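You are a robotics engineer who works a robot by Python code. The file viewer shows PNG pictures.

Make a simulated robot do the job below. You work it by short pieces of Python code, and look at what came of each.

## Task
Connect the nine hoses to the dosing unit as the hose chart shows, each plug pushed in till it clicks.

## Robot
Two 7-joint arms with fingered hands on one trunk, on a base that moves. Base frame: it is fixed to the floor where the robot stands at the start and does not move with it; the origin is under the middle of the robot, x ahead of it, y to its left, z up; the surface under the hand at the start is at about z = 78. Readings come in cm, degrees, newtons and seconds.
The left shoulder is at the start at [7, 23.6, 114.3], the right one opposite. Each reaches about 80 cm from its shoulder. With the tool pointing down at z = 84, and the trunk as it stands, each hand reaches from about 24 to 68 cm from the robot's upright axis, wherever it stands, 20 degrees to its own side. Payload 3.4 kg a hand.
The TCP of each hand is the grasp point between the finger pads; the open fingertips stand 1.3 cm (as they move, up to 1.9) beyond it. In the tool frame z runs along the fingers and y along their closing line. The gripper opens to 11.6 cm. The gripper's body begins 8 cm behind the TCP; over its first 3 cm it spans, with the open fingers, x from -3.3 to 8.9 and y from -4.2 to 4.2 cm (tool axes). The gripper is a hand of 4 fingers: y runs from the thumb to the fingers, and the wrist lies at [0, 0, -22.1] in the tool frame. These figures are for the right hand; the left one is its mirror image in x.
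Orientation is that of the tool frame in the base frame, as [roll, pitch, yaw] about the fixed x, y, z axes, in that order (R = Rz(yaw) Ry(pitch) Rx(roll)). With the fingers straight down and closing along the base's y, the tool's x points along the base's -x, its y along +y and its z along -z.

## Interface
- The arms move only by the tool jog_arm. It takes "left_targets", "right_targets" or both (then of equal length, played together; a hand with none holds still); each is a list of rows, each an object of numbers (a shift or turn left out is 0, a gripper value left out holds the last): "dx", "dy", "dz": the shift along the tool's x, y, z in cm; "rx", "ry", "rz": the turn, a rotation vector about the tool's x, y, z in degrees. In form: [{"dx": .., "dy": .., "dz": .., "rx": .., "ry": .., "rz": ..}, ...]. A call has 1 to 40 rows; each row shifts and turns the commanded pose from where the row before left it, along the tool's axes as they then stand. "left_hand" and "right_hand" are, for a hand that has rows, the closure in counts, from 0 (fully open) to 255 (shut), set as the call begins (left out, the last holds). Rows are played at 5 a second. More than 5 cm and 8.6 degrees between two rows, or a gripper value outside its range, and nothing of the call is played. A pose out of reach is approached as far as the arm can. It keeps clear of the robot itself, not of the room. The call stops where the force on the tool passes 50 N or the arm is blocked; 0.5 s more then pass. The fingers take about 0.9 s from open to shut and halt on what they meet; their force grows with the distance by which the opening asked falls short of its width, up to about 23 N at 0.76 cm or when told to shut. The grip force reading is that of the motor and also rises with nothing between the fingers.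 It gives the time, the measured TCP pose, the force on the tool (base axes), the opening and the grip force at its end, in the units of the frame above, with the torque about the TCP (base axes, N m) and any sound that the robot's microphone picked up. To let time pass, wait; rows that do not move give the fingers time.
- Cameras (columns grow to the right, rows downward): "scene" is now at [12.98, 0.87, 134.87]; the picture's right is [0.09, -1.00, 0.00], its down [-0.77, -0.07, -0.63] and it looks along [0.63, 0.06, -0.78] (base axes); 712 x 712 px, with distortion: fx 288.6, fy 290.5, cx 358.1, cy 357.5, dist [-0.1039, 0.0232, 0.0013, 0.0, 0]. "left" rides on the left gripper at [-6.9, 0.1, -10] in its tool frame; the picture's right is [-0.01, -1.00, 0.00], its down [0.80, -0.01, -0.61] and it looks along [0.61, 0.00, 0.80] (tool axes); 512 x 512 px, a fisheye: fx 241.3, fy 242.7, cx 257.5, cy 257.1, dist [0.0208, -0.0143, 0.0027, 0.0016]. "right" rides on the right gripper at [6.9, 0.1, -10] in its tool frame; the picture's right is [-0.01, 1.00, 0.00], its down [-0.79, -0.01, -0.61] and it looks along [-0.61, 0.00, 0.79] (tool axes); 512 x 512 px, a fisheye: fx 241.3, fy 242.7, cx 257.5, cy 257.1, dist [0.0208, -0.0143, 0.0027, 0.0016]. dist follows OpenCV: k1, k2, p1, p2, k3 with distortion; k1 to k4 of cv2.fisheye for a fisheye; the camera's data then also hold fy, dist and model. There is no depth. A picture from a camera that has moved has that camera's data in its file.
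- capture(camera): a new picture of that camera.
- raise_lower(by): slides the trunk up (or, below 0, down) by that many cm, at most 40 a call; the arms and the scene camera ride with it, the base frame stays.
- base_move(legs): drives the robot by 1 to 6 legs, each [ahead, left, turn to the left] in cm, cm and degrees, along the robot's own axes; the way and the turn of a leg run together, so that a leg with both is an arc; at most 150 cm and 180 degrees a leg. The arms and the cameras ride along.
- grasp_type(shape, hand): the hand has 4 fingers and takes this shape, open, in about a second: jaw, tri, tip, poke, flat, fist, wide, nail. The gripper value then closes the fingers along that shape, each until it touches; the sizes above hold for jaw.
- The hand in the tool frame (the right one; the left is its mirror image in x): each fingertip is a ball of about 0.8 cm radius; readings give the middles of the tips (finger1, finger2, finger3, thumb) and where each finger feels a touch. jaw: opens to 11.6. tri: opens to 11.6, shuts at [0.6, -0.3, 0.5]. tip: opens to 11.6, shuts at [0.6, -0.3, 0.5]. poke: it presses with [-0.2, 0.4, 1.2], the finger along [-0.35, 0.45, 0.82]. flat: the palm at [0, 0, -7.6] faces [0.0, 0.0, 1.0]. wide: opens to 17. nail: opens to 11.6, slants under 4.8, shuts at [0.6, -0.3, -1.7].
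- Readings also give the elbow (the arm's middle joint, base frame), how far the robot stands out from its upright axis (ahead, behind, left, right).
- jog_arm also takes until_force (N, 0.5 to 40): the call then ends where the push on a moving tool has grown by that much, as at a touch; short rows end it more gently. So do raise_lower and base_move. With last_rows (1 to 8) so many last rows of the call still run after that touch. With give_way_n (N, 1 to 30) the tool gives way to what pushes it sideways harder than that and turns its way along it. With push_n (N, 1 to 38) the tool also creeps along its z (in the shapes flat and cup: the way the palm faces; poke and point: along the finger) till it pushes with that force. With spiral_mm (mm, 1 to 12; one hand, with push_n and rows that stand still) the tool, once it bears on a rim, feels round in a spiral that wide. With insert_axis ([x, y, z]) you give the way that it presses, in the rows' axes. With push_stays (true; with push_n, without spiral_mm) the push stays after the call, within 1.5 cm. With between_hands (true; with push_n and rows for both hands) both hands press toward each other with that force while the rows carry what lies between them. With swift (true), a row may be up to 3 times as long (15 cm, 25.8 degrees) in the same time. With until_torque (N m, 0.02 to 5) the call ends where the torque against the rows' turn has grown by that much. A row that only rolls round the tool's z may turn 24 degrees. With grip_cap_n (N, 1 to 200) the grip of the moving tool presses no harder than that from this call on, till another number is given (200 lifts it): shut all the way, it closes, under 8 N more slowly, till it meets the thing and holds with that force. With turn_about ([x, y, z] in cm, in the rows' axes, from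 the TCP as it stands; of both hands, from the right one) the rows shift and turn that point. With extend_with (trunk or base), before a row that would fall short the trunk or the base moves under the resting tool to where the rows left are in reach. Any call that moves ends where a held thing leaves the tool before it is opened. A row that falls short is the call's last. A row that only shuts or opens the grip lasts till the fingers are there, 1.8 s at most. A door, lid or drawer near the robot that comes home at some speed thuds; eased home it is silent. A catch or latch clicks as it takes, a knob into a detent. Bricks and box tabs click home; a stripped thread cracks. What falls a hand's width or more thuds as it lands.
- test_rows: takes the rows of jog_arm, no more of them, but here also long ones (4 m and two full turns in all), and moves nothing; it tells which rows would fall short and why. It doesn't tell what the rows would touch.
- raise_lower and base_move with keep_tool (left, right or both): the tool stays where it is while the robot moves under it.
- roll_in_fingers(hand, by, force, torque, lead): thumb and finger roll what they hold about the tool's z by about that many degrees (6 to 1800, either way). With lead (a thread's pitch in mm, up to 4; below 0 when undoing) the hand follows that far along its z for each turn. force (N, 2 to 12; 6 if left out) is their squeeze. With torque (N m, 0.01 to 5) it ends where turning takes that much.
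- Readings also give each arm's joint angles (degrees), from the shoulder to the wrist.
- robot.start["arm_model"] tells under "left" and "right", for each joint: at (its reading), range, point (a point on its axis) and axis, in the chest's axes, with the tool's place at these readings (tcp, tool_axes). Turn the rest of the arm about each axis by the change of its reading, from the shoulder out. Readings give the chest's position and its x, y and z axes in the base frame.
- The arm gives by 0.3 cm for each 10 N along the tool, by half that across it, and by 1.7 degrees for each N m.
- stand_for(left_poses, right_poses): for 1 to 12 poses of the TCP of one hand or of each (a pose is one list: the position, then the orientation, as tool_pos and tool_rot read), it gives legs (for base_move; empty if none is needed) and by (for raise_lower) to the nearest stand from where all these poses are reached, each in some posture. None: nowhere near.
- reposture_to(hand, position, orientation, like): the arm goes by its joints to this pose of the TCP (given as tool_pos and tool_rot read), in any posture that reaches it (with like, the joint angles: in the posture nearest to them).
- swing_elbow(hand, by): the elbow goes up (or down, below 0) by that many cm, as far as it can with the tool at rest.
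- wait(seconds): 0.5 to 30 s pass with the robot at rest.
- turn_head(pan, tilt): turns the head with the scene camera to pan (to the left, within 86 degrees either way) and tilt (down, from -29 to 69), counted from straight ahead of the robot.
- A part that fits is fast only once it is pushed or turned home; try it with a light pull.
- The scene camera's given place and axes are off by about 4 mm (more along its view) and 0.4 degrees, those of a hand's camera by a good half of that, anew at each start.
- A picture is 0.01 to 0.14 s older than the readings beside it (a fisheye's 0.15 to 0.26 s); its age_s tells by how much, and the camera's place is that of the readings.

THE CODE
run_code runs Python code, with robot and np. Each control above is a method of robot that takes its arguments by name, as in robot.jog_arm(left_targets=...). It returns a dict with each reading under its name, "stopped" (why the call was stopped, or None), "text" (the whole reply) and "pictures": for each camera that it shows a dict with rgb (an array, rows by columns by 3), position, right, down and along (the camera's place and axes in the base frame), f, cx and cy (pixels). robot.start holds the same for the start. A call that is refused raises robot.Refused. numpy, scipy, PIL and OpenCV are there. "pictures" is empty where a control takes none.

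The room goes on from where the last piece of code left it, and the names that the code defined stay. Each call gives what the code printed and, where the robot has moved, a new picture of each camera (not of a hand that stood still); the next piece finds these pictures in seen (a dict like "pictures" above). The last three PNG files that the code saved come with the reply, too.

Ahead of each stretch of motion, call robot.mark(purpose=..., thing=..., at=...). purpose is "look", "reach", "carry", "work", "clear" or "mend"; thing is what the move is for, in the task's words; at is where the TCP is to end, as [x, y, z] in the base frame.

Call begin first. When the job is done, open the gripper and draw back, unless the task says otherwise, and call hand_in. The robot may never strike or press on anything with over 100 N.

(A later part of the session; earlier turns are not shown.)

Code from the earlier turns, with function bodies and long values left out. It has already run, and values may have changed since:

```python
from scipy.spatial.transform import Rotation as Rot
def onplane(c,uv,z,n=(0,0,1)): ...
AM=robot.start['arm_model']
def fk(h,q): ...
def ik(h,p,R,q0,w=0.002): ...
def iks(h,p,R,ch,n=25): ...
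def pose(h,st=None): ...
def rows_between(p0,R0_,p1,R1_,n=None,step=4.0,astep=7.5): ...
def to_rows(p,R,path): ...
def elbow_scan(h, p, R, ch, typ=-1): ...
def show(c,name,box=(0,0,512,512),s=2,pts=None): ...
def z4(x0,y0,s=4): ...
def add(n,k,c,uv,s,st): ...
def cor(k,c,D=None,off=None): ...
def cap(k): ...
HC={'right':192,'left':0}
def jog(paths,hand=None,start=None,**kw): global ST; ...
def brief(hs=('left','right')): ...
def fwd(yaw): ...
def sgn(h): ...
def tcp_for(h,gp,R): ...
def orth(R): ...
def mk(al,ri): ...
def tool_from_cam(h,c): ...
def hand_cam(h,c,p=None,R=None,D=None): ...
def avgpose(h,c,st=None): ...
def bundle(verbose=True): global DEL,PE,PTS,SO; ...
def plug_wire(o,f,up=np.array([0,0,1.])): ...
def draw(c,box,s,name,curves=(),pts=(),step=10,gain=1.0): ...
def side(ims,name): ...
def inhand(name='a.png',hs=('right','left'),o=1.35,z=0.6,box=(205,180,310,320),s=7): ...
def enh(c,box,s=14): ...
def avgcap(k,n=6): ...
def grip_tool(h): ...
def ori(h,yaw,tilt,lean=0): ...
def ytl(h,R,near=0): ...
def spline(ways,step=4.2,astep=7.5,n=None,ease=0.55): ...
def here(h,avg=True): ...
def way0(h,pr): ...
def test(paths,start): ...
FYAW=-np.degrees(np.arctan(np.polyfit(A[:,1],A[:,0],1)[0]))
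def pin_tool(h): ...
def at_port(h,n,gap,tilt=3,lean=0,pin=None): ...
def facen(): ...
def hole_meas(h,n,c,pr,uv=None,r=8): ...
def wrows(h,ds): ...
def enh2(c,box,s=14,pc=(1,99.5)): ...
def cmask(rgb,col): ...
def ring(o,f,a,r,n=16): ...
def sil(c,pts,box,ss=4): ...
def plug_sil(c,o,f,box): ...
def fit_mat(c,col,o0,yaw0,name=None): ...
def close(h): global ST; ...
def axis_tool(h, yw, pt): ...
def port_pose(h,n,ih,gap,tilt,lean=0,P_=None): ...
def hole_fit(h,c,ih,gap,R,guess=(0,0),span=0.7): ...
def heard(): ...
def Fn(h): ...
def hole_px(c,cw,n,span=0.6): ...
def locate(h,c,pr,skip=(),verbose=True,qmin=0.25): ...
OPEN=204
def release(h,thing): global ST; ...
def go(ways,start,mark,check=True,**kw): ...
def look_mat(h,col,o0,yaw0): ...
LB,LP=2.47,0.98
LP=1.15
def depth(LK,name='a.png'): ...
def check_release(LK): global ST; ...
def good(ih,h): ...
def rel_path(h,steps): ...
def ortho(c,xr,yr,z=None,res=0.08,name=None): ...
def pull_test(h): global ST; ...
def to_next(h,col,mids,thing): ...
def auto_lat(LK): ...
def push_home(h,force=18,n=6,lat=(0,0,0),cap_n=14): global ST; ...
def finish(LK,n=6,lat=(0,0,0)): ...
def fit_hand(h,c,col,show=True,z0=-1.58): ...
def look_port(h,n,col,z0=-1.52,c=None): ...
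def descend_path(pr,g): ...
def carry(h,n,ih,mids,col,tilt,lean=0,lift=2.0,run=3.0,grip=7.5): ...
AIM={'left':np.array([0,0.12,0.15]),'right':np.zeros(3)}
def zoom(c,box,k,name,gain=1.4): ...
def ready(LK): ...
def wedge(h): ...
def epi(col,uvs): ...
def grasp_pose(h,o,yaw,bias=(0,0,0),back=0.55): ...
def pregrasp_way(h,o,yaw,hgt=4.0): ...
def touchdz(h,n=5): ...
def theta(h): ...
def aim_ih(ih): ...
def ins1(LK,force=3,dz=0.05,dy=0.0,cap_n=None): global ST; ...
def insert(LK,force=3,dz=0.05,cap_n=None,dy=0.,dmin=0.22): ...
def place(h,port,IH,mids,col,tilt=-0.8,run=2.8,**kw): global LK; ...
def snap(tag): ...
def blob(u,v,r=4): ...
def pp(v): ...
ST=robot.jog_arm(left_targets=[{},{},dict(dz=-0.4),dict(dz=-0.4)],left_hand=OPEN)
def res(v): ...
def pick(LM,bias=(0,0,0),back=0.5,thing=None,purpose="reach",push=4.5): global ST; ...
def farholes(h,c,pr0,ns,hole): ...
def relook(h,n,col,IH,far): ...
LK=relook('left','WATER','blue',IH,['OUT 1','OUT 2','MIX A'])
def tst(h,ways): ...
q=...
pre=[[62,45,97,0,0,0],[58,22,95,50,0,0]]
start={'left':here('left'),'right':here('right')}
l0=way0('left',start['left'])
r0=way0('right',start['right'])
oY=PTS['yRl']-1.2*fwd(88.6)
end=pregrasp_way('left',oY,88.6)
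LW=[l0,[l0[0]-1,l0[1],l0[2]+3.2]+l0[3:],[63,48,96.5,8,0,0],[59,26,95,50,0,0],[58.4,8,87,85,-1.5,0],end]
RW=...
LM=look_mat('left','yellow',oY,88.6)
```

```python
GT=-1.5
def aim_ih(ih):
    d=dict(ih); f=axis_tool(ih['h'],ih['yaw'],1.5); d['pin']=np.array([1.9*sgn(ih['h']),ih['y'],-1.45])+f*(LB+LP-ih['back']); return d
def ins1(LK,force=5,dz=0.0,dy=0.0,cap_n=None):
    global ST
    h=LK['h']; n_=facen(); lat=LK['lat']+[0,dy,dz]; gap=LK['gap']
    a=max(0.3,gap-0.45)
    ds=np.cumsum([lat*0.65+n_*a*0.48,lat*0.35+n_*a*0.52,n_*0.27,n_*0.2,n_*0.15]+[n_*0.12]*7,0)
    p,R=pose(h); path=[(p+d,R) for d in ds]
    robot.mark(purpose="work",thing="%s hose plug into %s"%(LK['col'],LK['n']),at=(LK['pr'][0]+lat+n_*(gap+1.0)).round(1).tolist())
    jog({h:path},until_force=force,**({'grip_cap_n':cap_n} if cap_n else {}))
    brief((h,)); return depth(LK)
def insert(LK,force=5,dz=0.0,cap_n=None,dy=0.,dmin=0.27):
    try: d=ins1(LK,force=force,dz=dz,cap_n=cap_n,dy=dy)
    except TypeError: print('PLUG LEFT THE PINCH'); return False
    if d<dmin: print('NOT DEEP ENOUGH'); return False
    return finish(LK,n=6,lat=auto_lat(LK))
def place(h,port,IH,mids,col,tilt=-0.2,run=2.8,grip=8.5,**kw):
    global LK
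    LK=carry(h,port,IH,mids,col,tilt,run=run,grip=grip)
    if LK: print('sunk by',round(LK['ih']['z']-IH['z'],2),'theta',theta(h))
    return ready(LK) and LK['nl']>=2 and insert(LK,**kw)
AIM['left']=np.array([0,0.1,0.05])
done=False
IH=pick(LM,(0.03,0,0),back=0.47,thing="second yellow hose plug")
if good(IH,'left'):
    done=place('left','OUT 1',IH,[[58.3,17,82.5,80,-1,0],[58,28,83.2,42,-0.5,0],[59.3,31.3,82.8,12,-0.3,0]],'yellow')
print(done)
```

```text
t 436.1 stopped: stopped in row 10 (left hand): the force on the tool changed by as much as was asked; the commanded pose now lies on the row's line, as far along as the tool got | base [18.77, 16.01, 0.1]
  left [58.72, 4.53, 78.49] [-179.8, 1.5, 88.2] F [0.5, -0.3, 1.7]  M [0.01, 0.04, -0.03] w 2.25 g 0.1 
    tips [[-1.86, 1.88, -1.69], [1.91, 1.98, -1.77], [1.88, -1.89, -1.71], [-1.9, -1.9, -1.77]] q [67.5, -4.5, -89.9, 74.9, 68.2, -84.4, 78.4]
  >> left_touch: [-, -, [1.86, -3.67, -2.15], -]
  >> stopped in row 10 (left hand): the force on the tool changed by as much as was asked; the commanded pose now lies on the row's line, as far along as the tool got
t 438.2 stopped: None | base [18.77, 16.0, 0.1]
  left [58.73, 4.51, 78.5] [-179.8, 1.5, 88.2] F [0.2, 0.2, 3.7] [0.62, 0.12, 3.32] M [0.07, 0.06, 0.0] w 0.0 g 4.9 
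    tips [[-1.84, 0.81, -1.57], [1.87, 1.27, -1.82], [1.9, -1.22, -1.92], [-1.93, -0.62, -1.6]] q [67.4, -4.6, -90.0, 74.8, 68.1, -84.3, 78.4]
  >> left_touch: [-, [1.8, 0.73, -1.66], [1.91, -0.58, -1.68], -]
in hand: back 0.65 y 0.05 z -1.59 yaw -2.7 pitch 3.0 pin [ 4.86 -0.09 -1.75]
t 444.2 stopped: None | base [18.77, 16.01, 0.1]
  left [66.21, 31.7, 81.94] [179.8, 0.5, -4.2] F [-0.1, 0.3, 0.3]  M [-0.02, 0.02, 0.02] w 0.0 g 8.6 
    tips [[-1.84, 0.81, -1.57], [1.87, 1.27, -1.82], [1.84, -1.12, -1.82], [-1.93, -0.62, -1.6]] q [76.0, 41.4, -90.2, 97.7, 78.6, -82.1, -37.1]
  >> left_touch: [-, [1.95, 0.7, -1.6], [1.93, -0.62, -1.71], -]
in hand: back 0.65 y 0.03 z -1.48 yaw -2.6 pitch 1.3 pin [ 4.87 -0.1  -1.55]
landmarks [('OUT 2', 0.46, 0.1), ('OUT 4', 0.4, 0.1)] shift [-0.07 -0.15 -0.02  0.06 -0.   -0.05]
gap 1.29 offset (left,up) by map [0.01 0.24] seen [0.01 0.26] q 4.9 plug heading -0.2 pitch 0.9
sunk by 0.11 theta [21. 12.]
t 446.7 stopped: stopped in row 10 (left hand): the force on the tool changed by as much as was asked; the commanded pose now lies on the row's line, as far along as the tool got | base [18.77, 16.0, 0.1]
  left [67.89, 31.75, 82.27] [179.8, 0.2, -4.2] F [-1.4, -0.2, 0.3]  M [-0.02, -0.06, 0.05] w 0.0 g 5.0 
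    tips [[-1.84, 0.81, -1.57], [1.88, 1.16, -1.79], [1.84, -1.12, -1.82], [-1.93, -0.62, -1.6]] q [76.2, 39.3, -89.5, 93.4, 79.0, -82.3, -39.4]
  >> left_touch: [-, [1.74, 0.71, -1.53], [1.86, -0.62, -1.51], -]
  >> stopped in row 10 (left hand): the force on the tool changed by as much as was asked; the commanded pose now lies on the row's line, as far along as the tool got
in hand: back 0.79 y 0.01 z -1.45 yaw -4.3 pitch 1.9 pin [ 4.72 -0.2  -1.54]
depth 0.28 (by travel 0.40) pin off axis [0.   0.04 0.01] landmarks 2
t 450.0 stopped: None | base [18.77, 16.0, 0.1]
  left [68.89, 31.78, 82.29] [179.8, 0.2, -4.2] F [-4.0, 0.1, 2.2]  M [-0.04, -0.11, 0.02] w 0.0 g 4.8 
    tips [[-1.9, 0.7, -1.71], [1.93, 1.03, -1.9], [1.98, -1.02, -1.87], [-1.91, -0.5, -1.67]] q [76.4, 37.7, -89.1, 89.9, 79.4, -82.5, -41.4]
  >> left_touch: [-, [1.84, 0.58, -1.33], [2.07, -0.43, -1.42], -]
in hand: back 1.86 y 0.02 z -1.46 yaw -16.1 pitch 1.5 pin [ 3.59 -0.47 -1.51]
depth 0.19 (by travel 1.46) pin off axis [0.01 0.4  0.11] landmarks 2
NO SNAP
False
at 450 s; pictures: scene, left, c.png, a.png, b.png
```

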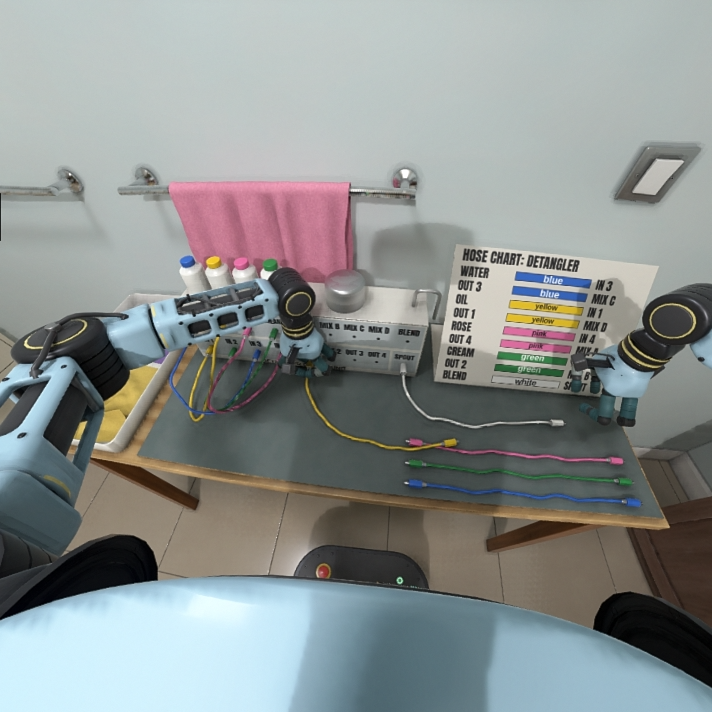

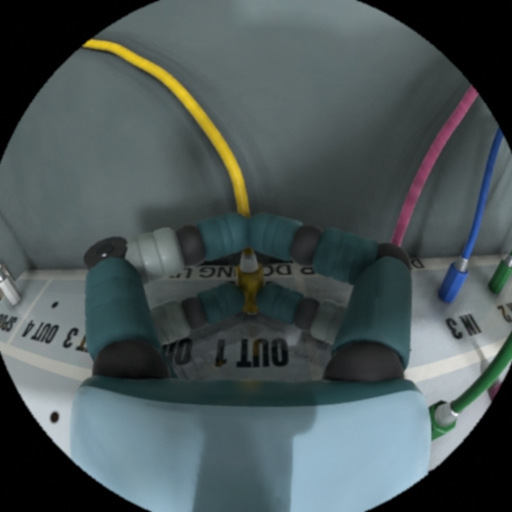

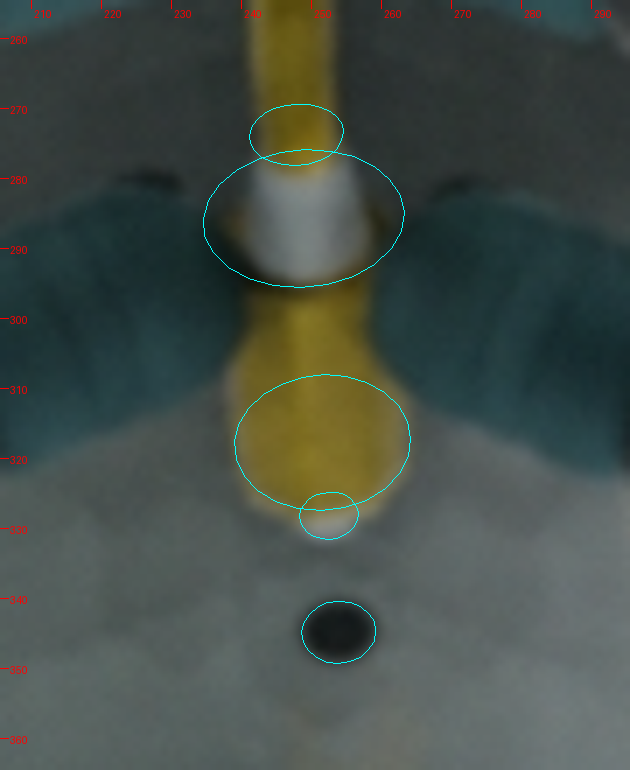

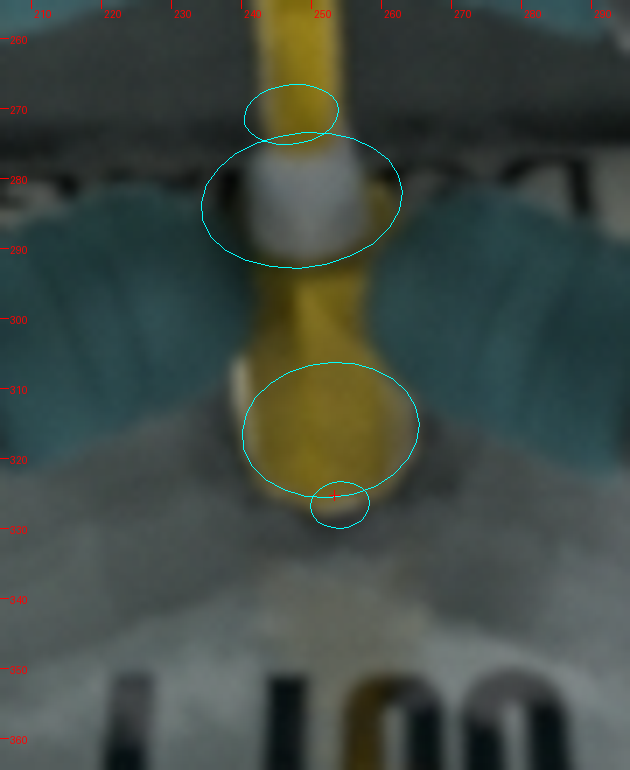

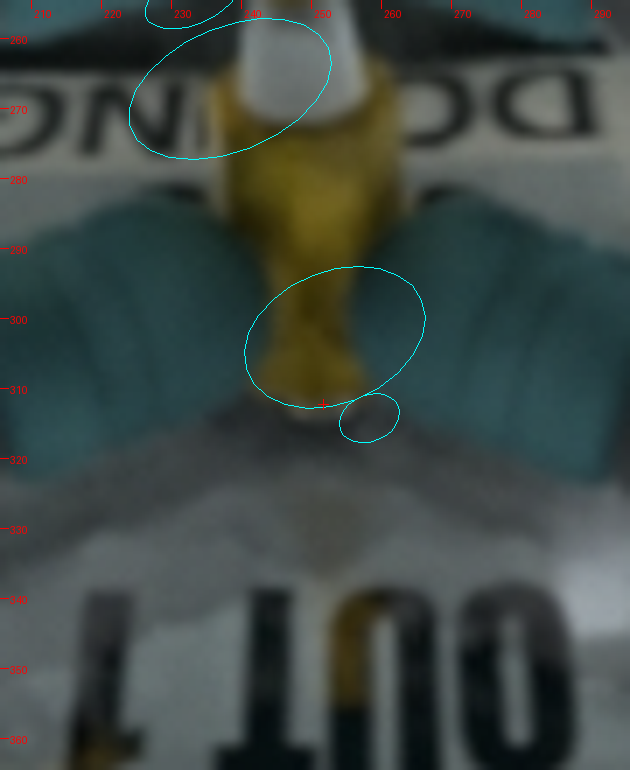

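```python
s=cor('scene',avgcap('scene',5)); ortho(s,(42,74),(-12,48),res=0.05,name='a.png')
print(ST['text'])
```

```text
time_s: 450.0
left_tool_pos: [68.89, 31.78, 82.29]
left_tool_rot: [179.8, 0.2, -4.2]
left_wrist_force: [-4.0, 0.1, 2.2]
left_moment: [-0.04, -0.11, 0.02]
left_width: 0.0
left_finger_force: 4.8
left_shape: nail
left_fingertips: [[-1.9, 0.7, -1.71], [1.93, 1.03, -1.9], [1.98, -1.02, -1.87], [-1.91, -0.5, -1.67]]
left_touch: [-, [1.84, 0.58, -1.33], [2.07, -0.43, -1.42], -]
left_joint angles: [76.4, 37.7, -89.1, 89.9, 79.4, -82.5, -41.4]
left_elbow: [48.43, 54.13, 108.93]
right_tool_pos: [60.43, -22.38, 90.96]
right_tool_rot: [179.9, 0.1, 89.9]
right_wrist_force: [-0.8, 0.1, -0.3]
right_moment: [0.03, 0.04, 0.0]
right_width: 2.41
right_finger_force: 0.1
right_shape: nail
right_fingertips: [[1.93, 2.01, -1.69], [-1.93, 1.97, -1.79], [-1.91, -2.03, -1.72], [1.84, -2.0, -1.65]]
right_joint angles: [75.0, 82.3, -76.2, 111.2, 87.6, -89.6, 28.8]
right_elbow: [32.19, -34.31, 113.53]
left joints allow a turn about the tool's z of: [130.0, -230.0]
trunk travel left (down, up): [-65.1, 28.9]
robot x, y, heading: [18.77, 16.0, 0.1]
stands out: [55.3, 26.3, 44.5, 56.8]
chest position: [18.95, 15.95, 114.44]
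chest axes: [[1.0, 0.0, -0.0016], [0.0, 1.0, 0.0008], [0.0016, -0.0008, 1.0]]
head pan, tilt: [5.3, 50.8]
at 450 s; pictures: a.png
```

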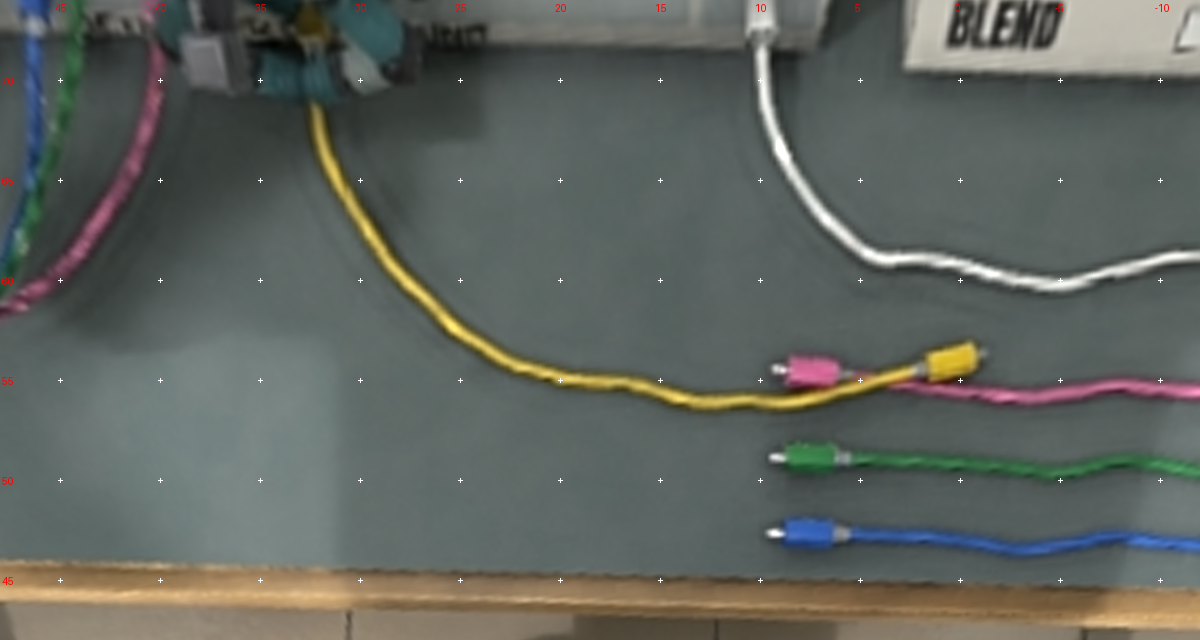

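```python
start={'left':here('left')}; l0=way0('left',start['left'])
go({'left':[l0,[64.5,31.2,82.8,-2,0,0],[63,28.3,88,15,0,0],[64.5,29,97.5,40,0,0],[66,38,102,60,0,0],[65.5,37,99.5,60,0,0]]},start,dict(purpose="mend",thing="second yellow hose: pull its free end off the pink hose",at=[65.5,37,99.5]))
s=cor('scene',avgcap('scene',5)); ortho(s,(42,74),(-12,48),res=0.05,name='a.png')
```

```text
t 454.0 stopped: None | base [18.77, 16.0, 0.1]
  left [65.55, 37.13, 99.44] [-179.8, 0.1, 59.8] F [0.3, -0.1, -0.1]  M [0.0, 0.01, 0.02] w 0.0 g 14.0 
    tips [[-1.96, 0.54, -1.73], [1.93, 0.65, -2.12], [1.88, -0.53, -2.04], [-1.96, -0.58, -1.76]] q [89.1, 50.7, -76.2, 103.5, 92.6, -102.9, 22.8]
at 454 s; pictures: scene, left, a.png
```

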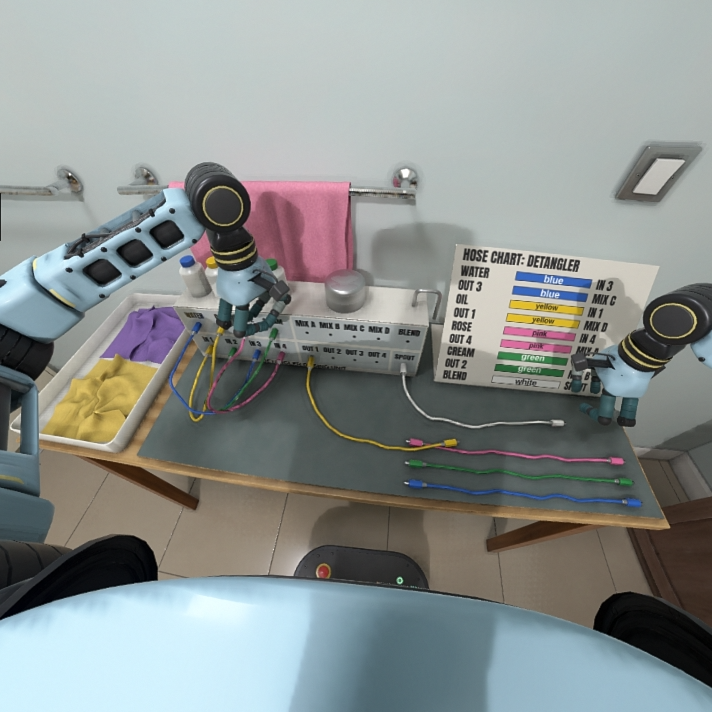

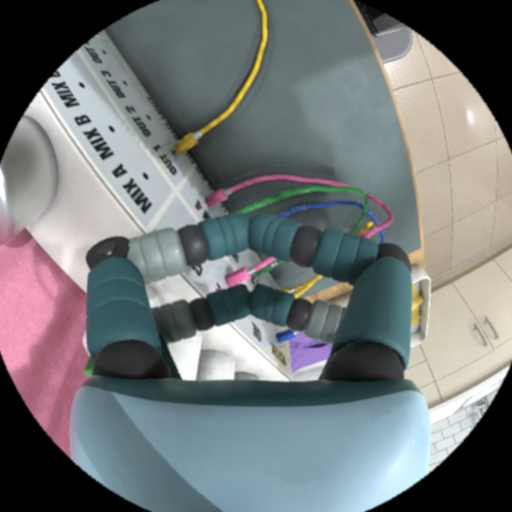

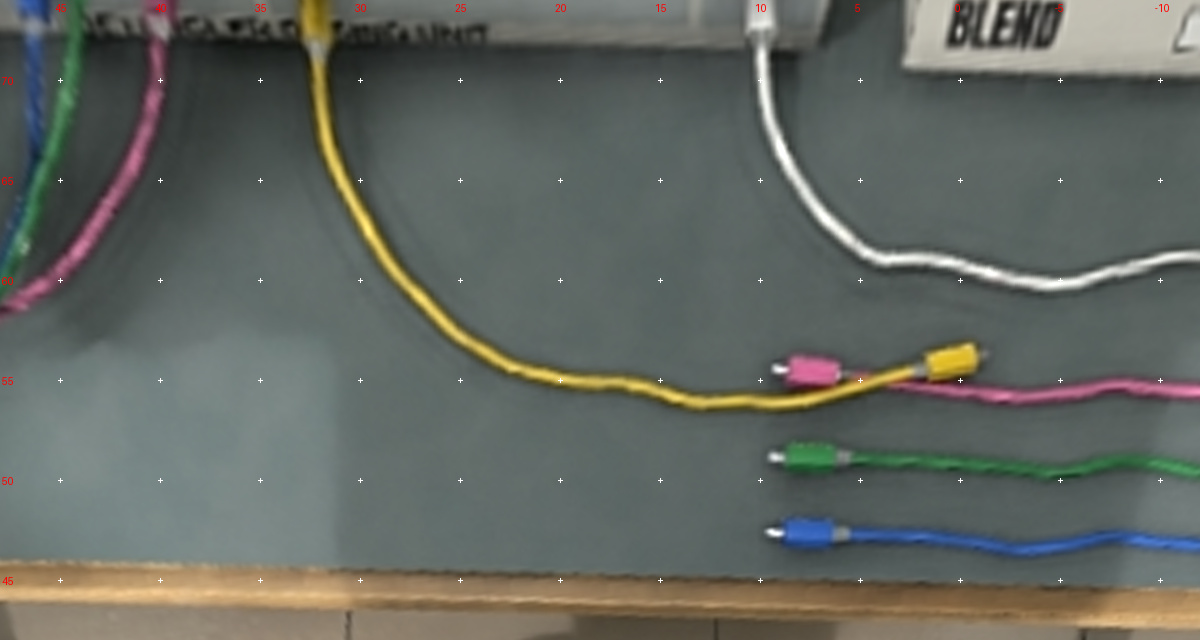

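```python
c=avgcap('left',4); pr0=avgpose('left',c); prL,ob=locate('left',c,pr0); cw=hand_cam('left',c,*prL)
W=plug_wire(PTS['OUT 1']-LB*facen(),facen())+plug_wire(PTS['IN 4']-LB*facen(),facen())
draw(cw,(155,110,245,215),9,'a.png',W,[PTS['OUT 1']],gain=1.3)
draw(s,(270,340,330,390),14,'b.png',W,[PTS['OUT 1']],gain=1.3)
```

```text
landmarks [('MIX A', 0.36, 0.2), ('MIX B', 0.36, 0.2), ('MIX C', 0.35, 0.0)] shift [-0.08 -0.04  0.12 -0.02 -0.    0.01]
at 454 s; pictures: a.png, b.png
```

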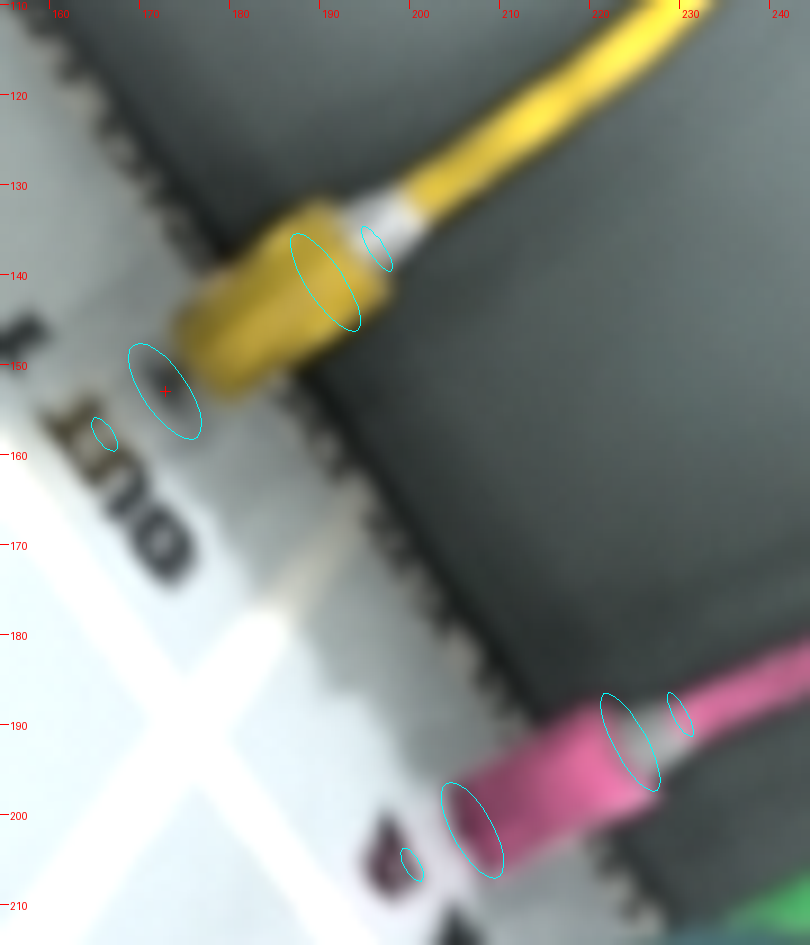

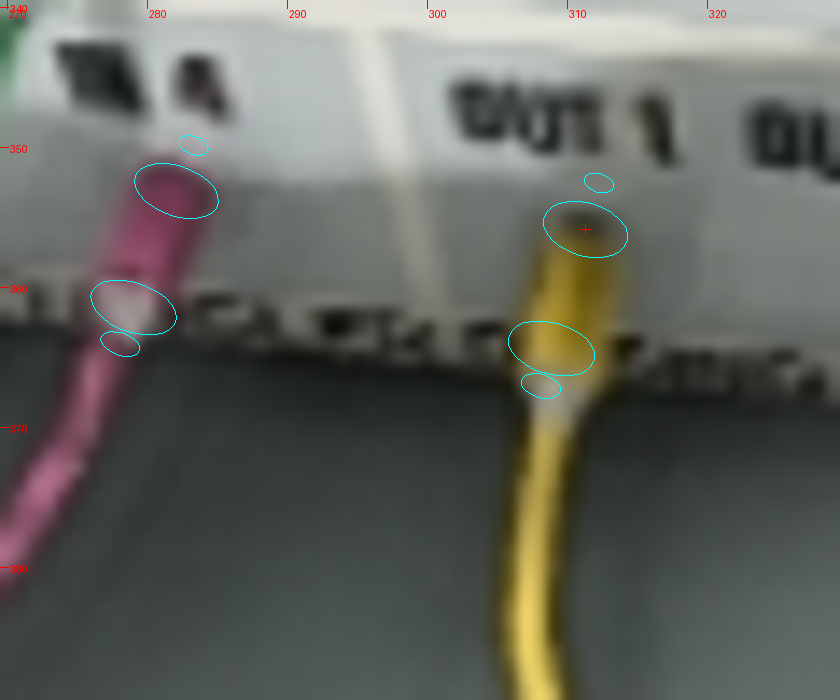

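```python
start={'left':here('left')}; l0=way0('left',start['left'])
Rg=ori('left',FYAW,0); gp=PTS['OUT 1']-2.45*facen()+[0,-0.1,-0.1]; tg=gp-Rg@np.array([1.9,0,-1.68]); print(tg)
end=list(tg+[-0.7,0.1,0.05])+[FYAW,0,0]
go({'left':[l0,[63,30,96,35,0,0],[62,28.3,88,8,0,0],[63.3,31,83.3,0,0,0],[65.3,31.4,82.1,FYAW,0,0],end]},start,dict(purpose="mend",thing="yellow hose plug in OUT 1",at=[float(a) for a in np.round(tg,1)]),hand={'left':OPEN})
c=avgcap('left',3); pr0=avgpose('left',c); prL,ob=locate('left',c,pr0,skip=('OUT 1',)); cw=hand_cam('left',c,*prL)
draw(cw,(206,255,296,365),7,'a.png',plug_wire(PTS['OUT 1']-2.98*facen()+[0,-0.13,-0.13],facen()),[PTS['OUT 1']],gain=1.8); print(prL[0],tg-prL[0])
```

```text
[67.99 31.33 81.92]
t 457.4 stopped: None | base [18.77, 16.0, 0.1]
  left [67.28, 31.26, 81.82] [179.8, -0.2, -1.0] F [-0.2, -0.6, 0.7]  M [0.0, 0.0, 0.0] w 2.29 g 0.1 
    tips [[-1.87, 1.85, -1.81], [1.94, 1.99, -1.76], [1.94, -1.86, -1.8], [-1.93, -1.89, -1.66]] q [75.1, 39.5, -88.8, 94.9, 77.6, -82.5, -35.0]
landmarks [('MIX C', 0.42, 0.1), ('OUT 4', 0.42, 0.2)] shift [-0.06 -0.12  0.01 -0.05  0.03 -0.03]
[67.28 31.22 81.78] [0.7  0.12 0.14]
at 457 s; pictures: scene, left, a.png
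```

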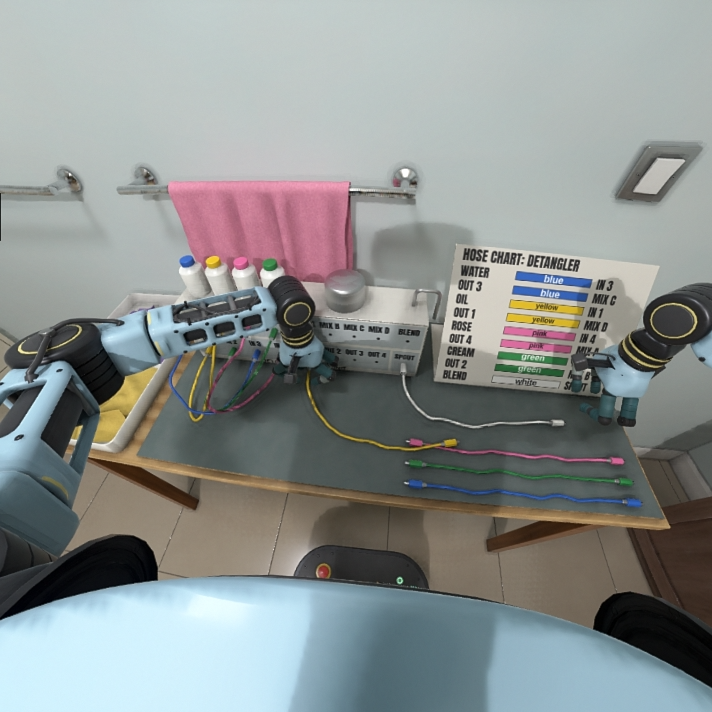

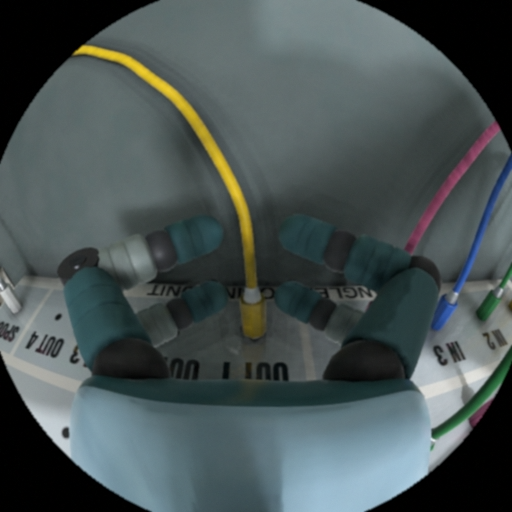

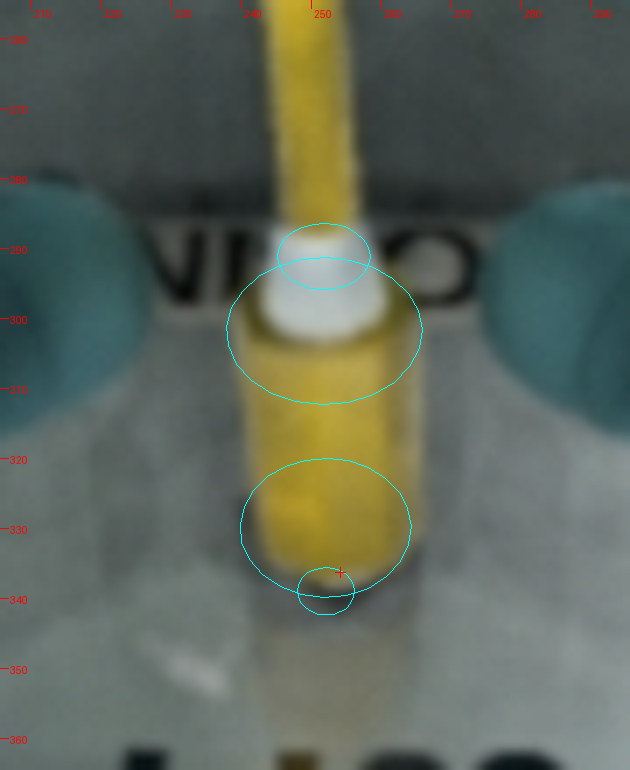

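```python
h='left'; pt=np.array([1.9,0,-1.72])
def pp_(pinch,tilt):
    R=ori(h,FYAW,tilt); return np.array(pinch)-R@pt,R
y0=prL[0][1]-1.9*np.sin(np.radians(1.0))+0.12
G=pp_([70.0,y0,83.12],8)
robot.mark(purpose="mend",thing="yellow hose plug in OUT 1",at=G[0].round(1).tolist())
jog({h:rows_between(*prL,*G,n=3)},start={h:prL})
ST=robot.jog_arm(left_targets=[{},{}],left_hand=255,grip_cap_n=8); HC[h]=255; brief((h,)); print(theta(h))
c=cap(h); draw(hand_cam(h,c),(206,255,296,365),7,'a.png',gain=1.8)
L_=pp_([70.0,y0+0.05,83.66],0)
robot.mark(purpose="work",thing="yellow hose plug into OUT 1",at=(L_[0]+0.6*facen()).round(1).tolist())
jog({h:rows_between(*G,*L_,n=3)},start={h:G}); brief((h,)); print(theta(h))
c=avgcap(h,2); ih=fit_hand(h,c,'yellow',z0=-1.72); ih['im'].save('b.png'); pr,ob=locate(h,c,avgpose(h,c),skip=('OUT 1',))
print('hole in tool',pr[1].T@(PTS['OUT 1']-pr[0]))
```

```text
t 460.1 stopped: None | base [18.77, 16.01, 0.1]
  left [68.58, 31.51, 81.22] [-179.8, -7.9, -1.5] F [0.4, -0.1, -0.9] [0.08, -0.14, 0.26] M [0.01, 0.0, 0.02] w 0.27 g 7.8 
    tips [[-1.9, 0.96, -1.67], [1.87, 1.12, -1.82], [1.93, -1.22, -1.73], [-1.92, -0.75, -1.73]] q [74.3, 41.6, -89.9, 99.3, 69.5, -77.7, -31.6]
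  >> left_touch: [-, [1.77, 0.7, -1.72], [1.95, -0.68, -1.73], -]
[13.  0.]
t 461.3 stopped: None | base [18.76, 16.0, 0.1]
  left [68.33, 31.44, 82.2] [-179.9, 0.0, -1.5] F [-2.3, -0.7, -2.2]  M [0.04, 0.07, 0.01] w 0.27 g 8.4 
    tips [[-1.9, 0.96, -1.67], [1.86, 1.35, -1.73], [1.93, -1.22, -1.73], [-1.92, -0.75, -1.73]] q [75.3, 38.3, -88.1, 92.1, 78.0, -83.3, -37.3]
  >> left_touch: [-, [1.83, 0.73, -1.77], [1.92, -0.79, -1.67], -]
[-4.  8.]
in hand: back 0.95 y -0.01 z -1.70 yaw -1.0 pitch -2.3 pin [ 4.56 -0.05 -1.59]
landmarks [('MIX C', 0.54, 0.0), ('OUT 4', 0.39, 0.1)] shift [-0.05 -0.23 -0.07  0.   -0.01 -0.01]
hole in tool [ 4.03 -0.11 -1.58]
at 462 s; pictures: scene, left, a.png, b.png
```

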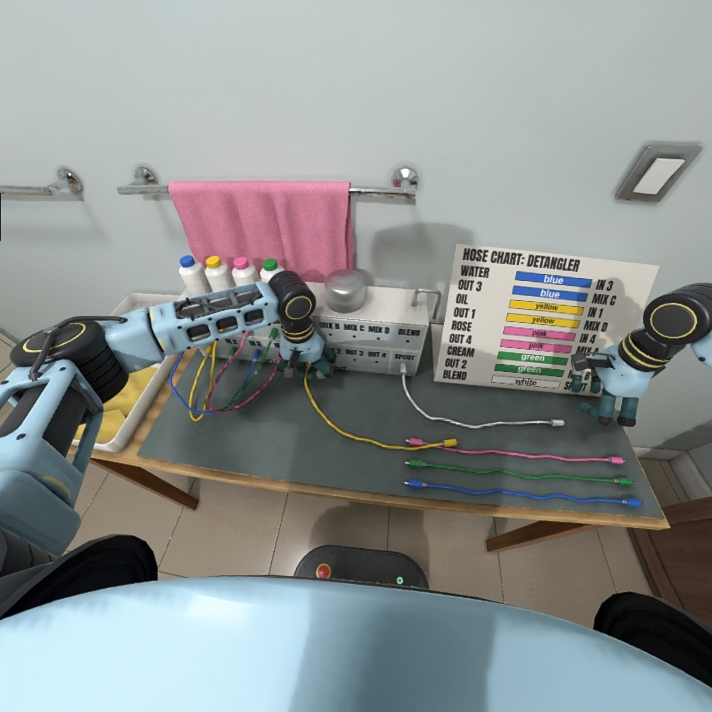

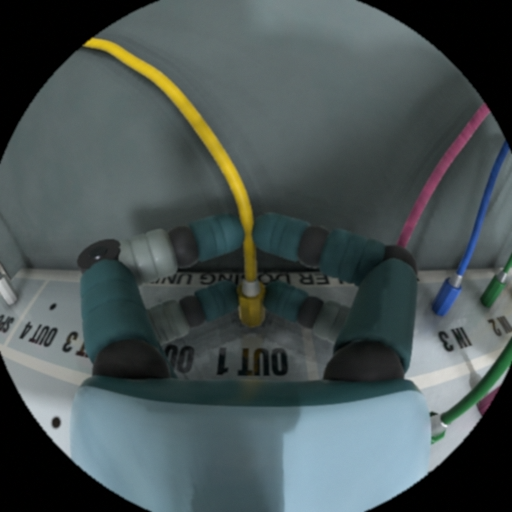

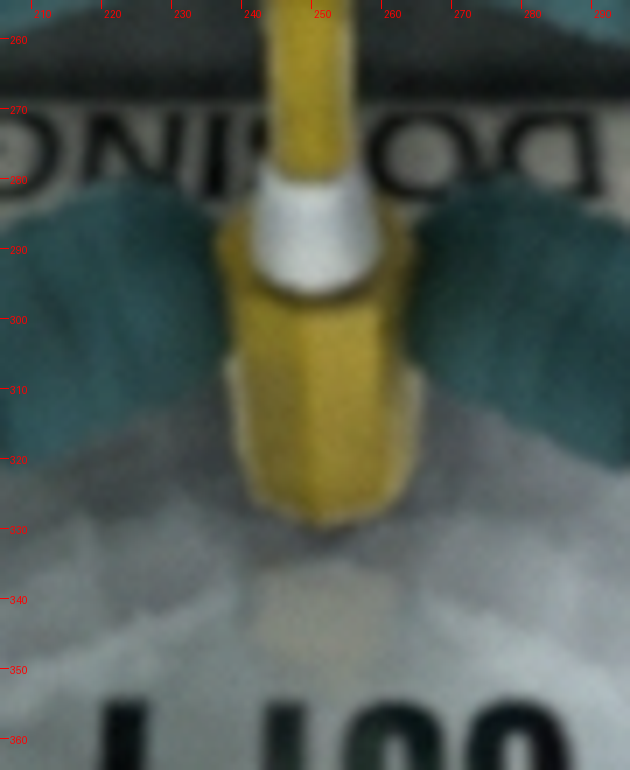

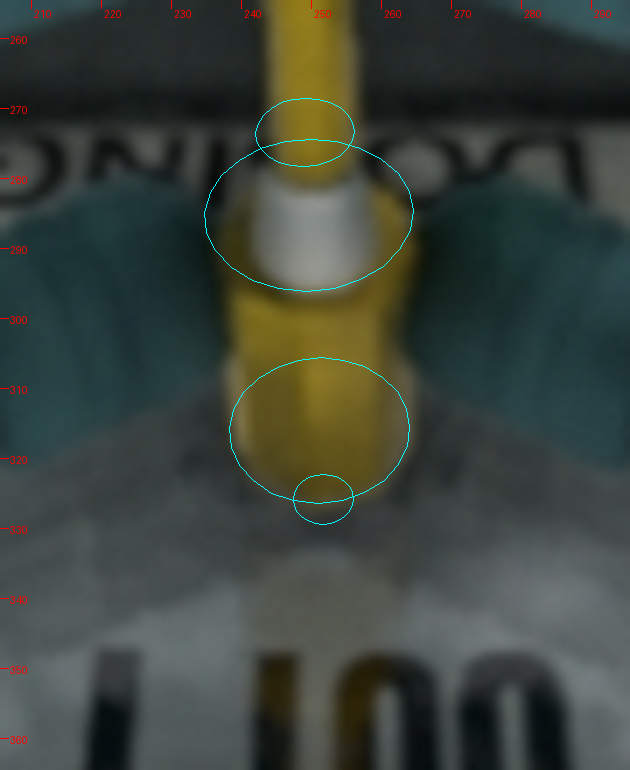

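```python
p,R=pose(h); g=p+R@pt; R2=ori(h,ytl(h,R)[0],2.5); e1=np.cross([0,0,1.],facen())
R2=Rot.from_rotvec(-np.radians(2.5)*e1).as_matrix()@R
path=[(g+[0,0.03,-0.1]+facen()*d-R2@pt,R2) for d in (0.04,0.23,0.42,0.61,0.8,0.99,1.15)]
jog({h:path},until_force=18,grip_cap_n=14); brief((h,))
LK=dict(h=h,n='OUT 1',col='yellow')
done=any('snap' in l for l in heard()) and check_release(LK); print(done)
```

```text
t 463.6 stopped: None | base [18.76, 16.01, 0.1]
  left [69.09, 31.53, 81.93] [-179.9, -2.6, -1.6] F [-13.8, 1.0, -3.1]  M [-0.02, -0.17, 0.01] w 0.21 g 13.7 
    tips [[-1.9, 0.96, -1.67], [1.92, 1.29, -1.72], [1.97, -1.24, -1.67], [-1.92, -0.75, -1.73]] q [74.9, 38.2, -88.2, 91.9, 75.7, -81.3, -37.0]
  >> left_touch: [-, [1.95, 0.65, -1.7], [1.93, -0.73, -1.62], -]
  >> heard: snap
pull 0.93 force 5.8 [] [68.96, 31.69, 81.98] [5.81, 0.05, -2.61]
True
at 466 s; pictures: scene, left
```

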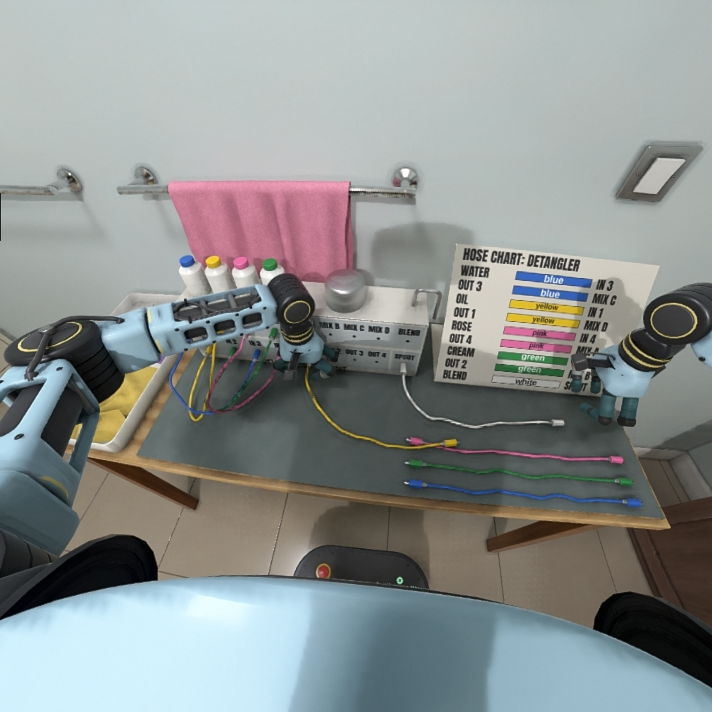

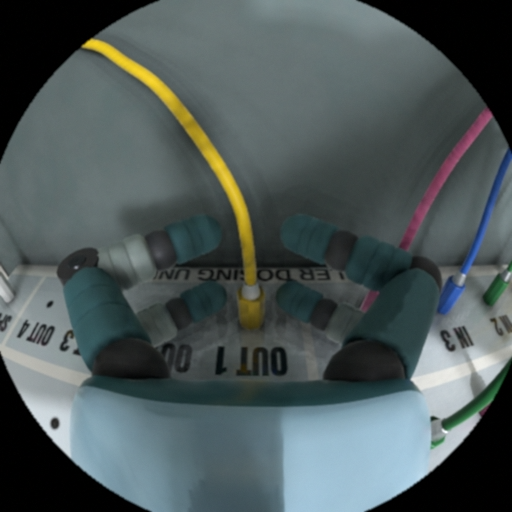

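```python
start={'left':here('left')}; l0=way0('left',start['left'])
end=[54.25,13.6,81.3,80,0,0]
go({'left':[l0,[l0[0]-2.2,l0[1]-0.2,l0[2]+1.9,l0[3],1,0],[61.5,27.5,85.5,15,0,0],[55.5,17,84,65,0,0],end]},start,dict(purpose="mend",thing="second yellow hose, lying across the pink plug",at=[54.2,13.6,78.4]))
c=avgcap('left',2); pr=avgpose('left',c); cw=hand_cam('left',c,*pr)
M=cmask(c['rgb'],'yellow'); pts=[]
for v in (150,180,210,240,270,300):
    r=M[v,225:275]; 
    if r.sum()>1: pts.append(np.array(onplane(cw,[[(r*np.arange(225,275)).sum()/r.sum(),v]],79.7)).reshape(-1))
print([ (pr[1].T@(p-pr[0])).round(2) for p in pts])
```

```text
t 470.1 stopped: None | base [18.77, 16.0, 0.1]
  left [54.03, 13.67, 81.26] [-179.8, -0.4, 79.5] F [0.1, -1.3, -0.5]  M [-0.01, -0.02, 0.03] w 2.37 g 0.0 
    tips [[-1.89, 1.97, -1.69], [1.87, 1.99, -1.86], [1.91, -1.99, -1.73], [-1.84, -2.02, -1.7]] q [67.7, 15.1, -89.3, 104.6, 67.8, -90.7, 78.8]
[array([-4.54,  0.89,  1.55]), array([-3.  ,  0.71,  1.56]), array([-1.31,  0.38,  1.57]), array([0.61, 0.41, 1.58]), array([2.89, 0.62, 1.59]), array([5.7 , 0.37, 1.61])]
at 470 s; pictures: scene, left
```

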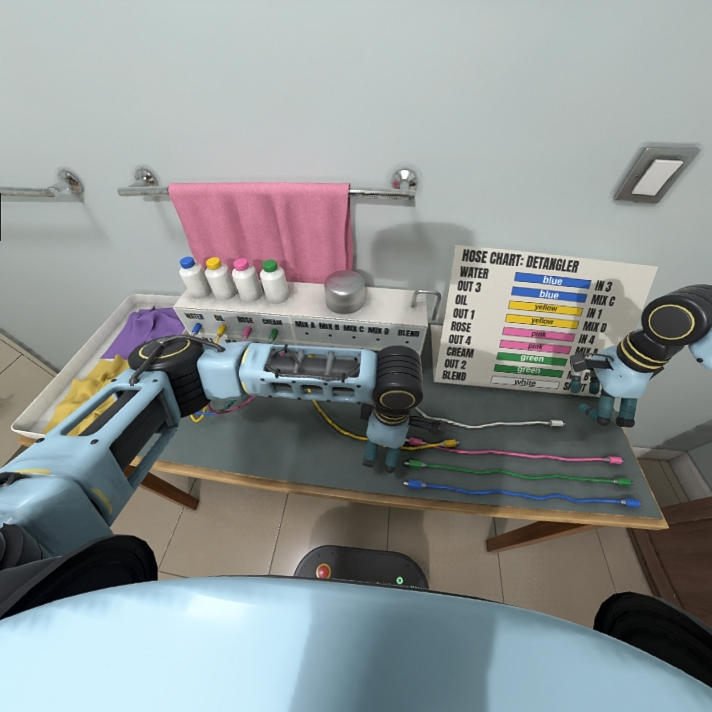

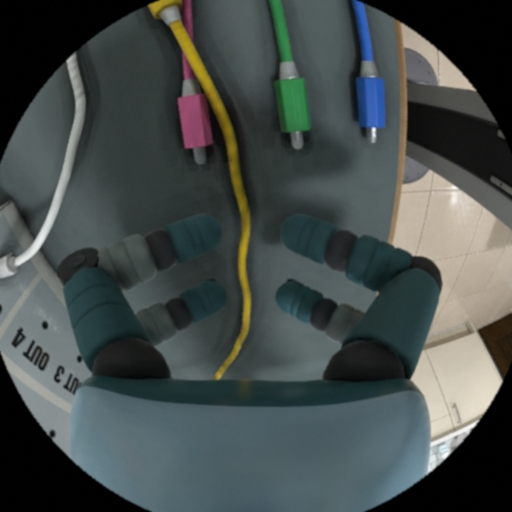

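```python
h='left'; g=(np.array([pr[0][0],pr[0][1],78.4])+pr[1]@np.array([0,0.45,0]),ori(h,79.5,0))
robot.mark(purpose="mend",thing="second yellow hose, lying across the pink plug",at=g[0].round(1).tolist())
jog({h:descend_path(pr,g)},start={h:pr},until_force=3); brief((h,))
ST=robot.jog_arm(left_targets=[{},{},{}],left_hand=255,grip_cap_n=6,push_n=3); HC[h]=255; brief((h,))
start={h:here(h)}; l0=way0(h,start[h])
go({h:[l0,[55.2,13.6,83,80,-8,0],[58,12.3,88,80,-16,0],[60.2,10.3,87,75,-16,0],[59.9,9.8,82.5,72,-8,0],[59.6,10.4,79.2,72,0,0]]},start,dict(purpose="mend",thing="second yellow hose: lay its free end in its lane",at=[59.6,10.4,79.2]))
```

```text
t 472.7 stopped: stopped in row 9 (left hand): the force on the tool changed by as much as was asked; the commanded pose now lies on the row's line, as far along as the tool got | base [18.77, 16.01, 0.1]
  left [54.57, 13.36, 78.45] [-180.0, 0.3, 80.1] F [-0.2, 0.2, 0.4]  M [0.01, 0.0, 0.06] w 2.38 g 0.1 
    tips [[-1.89, 1.97, -1.69], [1.87, 1.99, -1.86], [1.87, -1.97, -1.79], [-1.84, -2.02, -1.7]] q [65.0, 14.8, -91.1, 101.4, 64.8, -87.3, 77.5]
  >> stopped in row 9 (left hand): the force on the tool changed by as much as was asked; the commanded pose now lies on the row's line, as far along as the tool got
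t 474.6 stopped: None | base [18.77, 16.0, 0.1]
  left [54.66, 13.58, 78.46] [-180.0, 0.2, 80.1] F [-0.2, 0.7, 1.5] [-1.37, 0.19, 5.19] M [0.01, 0.0, 0.03] w 0.0 g 6.4 
    tips [[-1.91, 0.89, -1.55], [1.94, 0.72, -1.62], [1.92, -0.66, -1.67], [-1.92, -0.4, -1.63]] q [65.1, 14.7, -91.1, 101.4, 64.8, -87.4, 77.5]
t 476.9 stopped: None | base [18.77, 16.01, 0.1]
  left [59.71, 10.31, 79.33] [179.7, -0.1, 71.8] F [1.1, 0.6, 0.3]  M [-0.01, -0.04, 0.0] w 0.0 g 5.4 
    tips [[-1.91, 0.89, -1.55], [1.94, 0.72, -1.62], [1.92, -0.66, -1.67], [-1.85, -0.46, -1.73]] q [68.4, 6.4, -89.5, 85.5, 68.3, -86.2, 61.4]
at 477 s; pictures: scene, left
```

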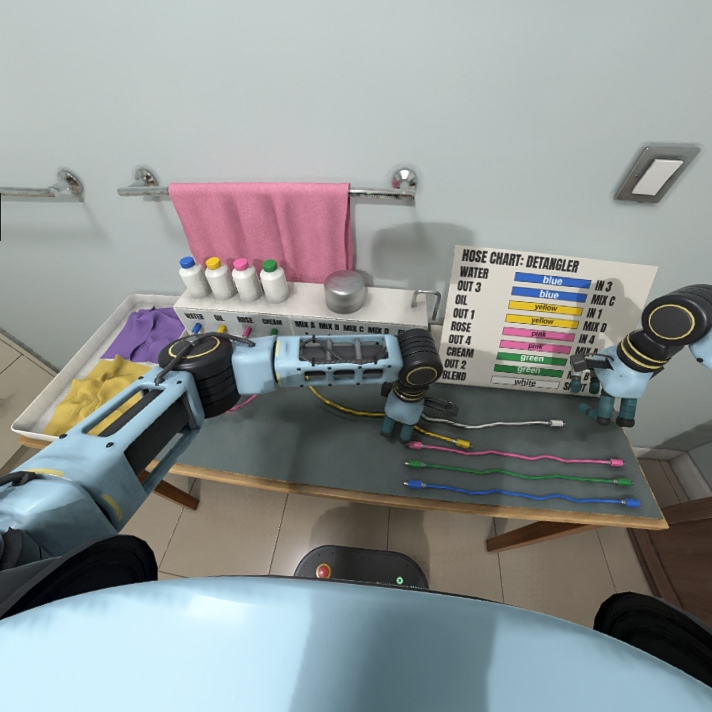

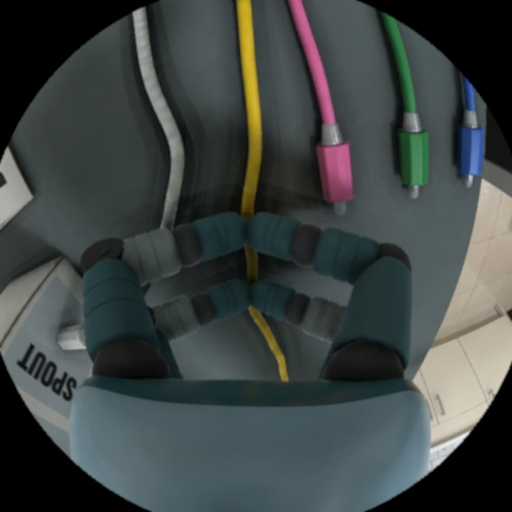

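```python
s=cor('scene',avgcap('scene',5)); ortho(s,(42,74),(-12,36),res=0.04,name='a.png')
c=avgcap('left',2); pr=avgpose('left',c); ortho(hand_cam('left',c,*pr),(44,68),(-4,16),z=79.8,res=0.03,name='b.png')
```

```text
at 477 s; pictures: a.png, b.png
```

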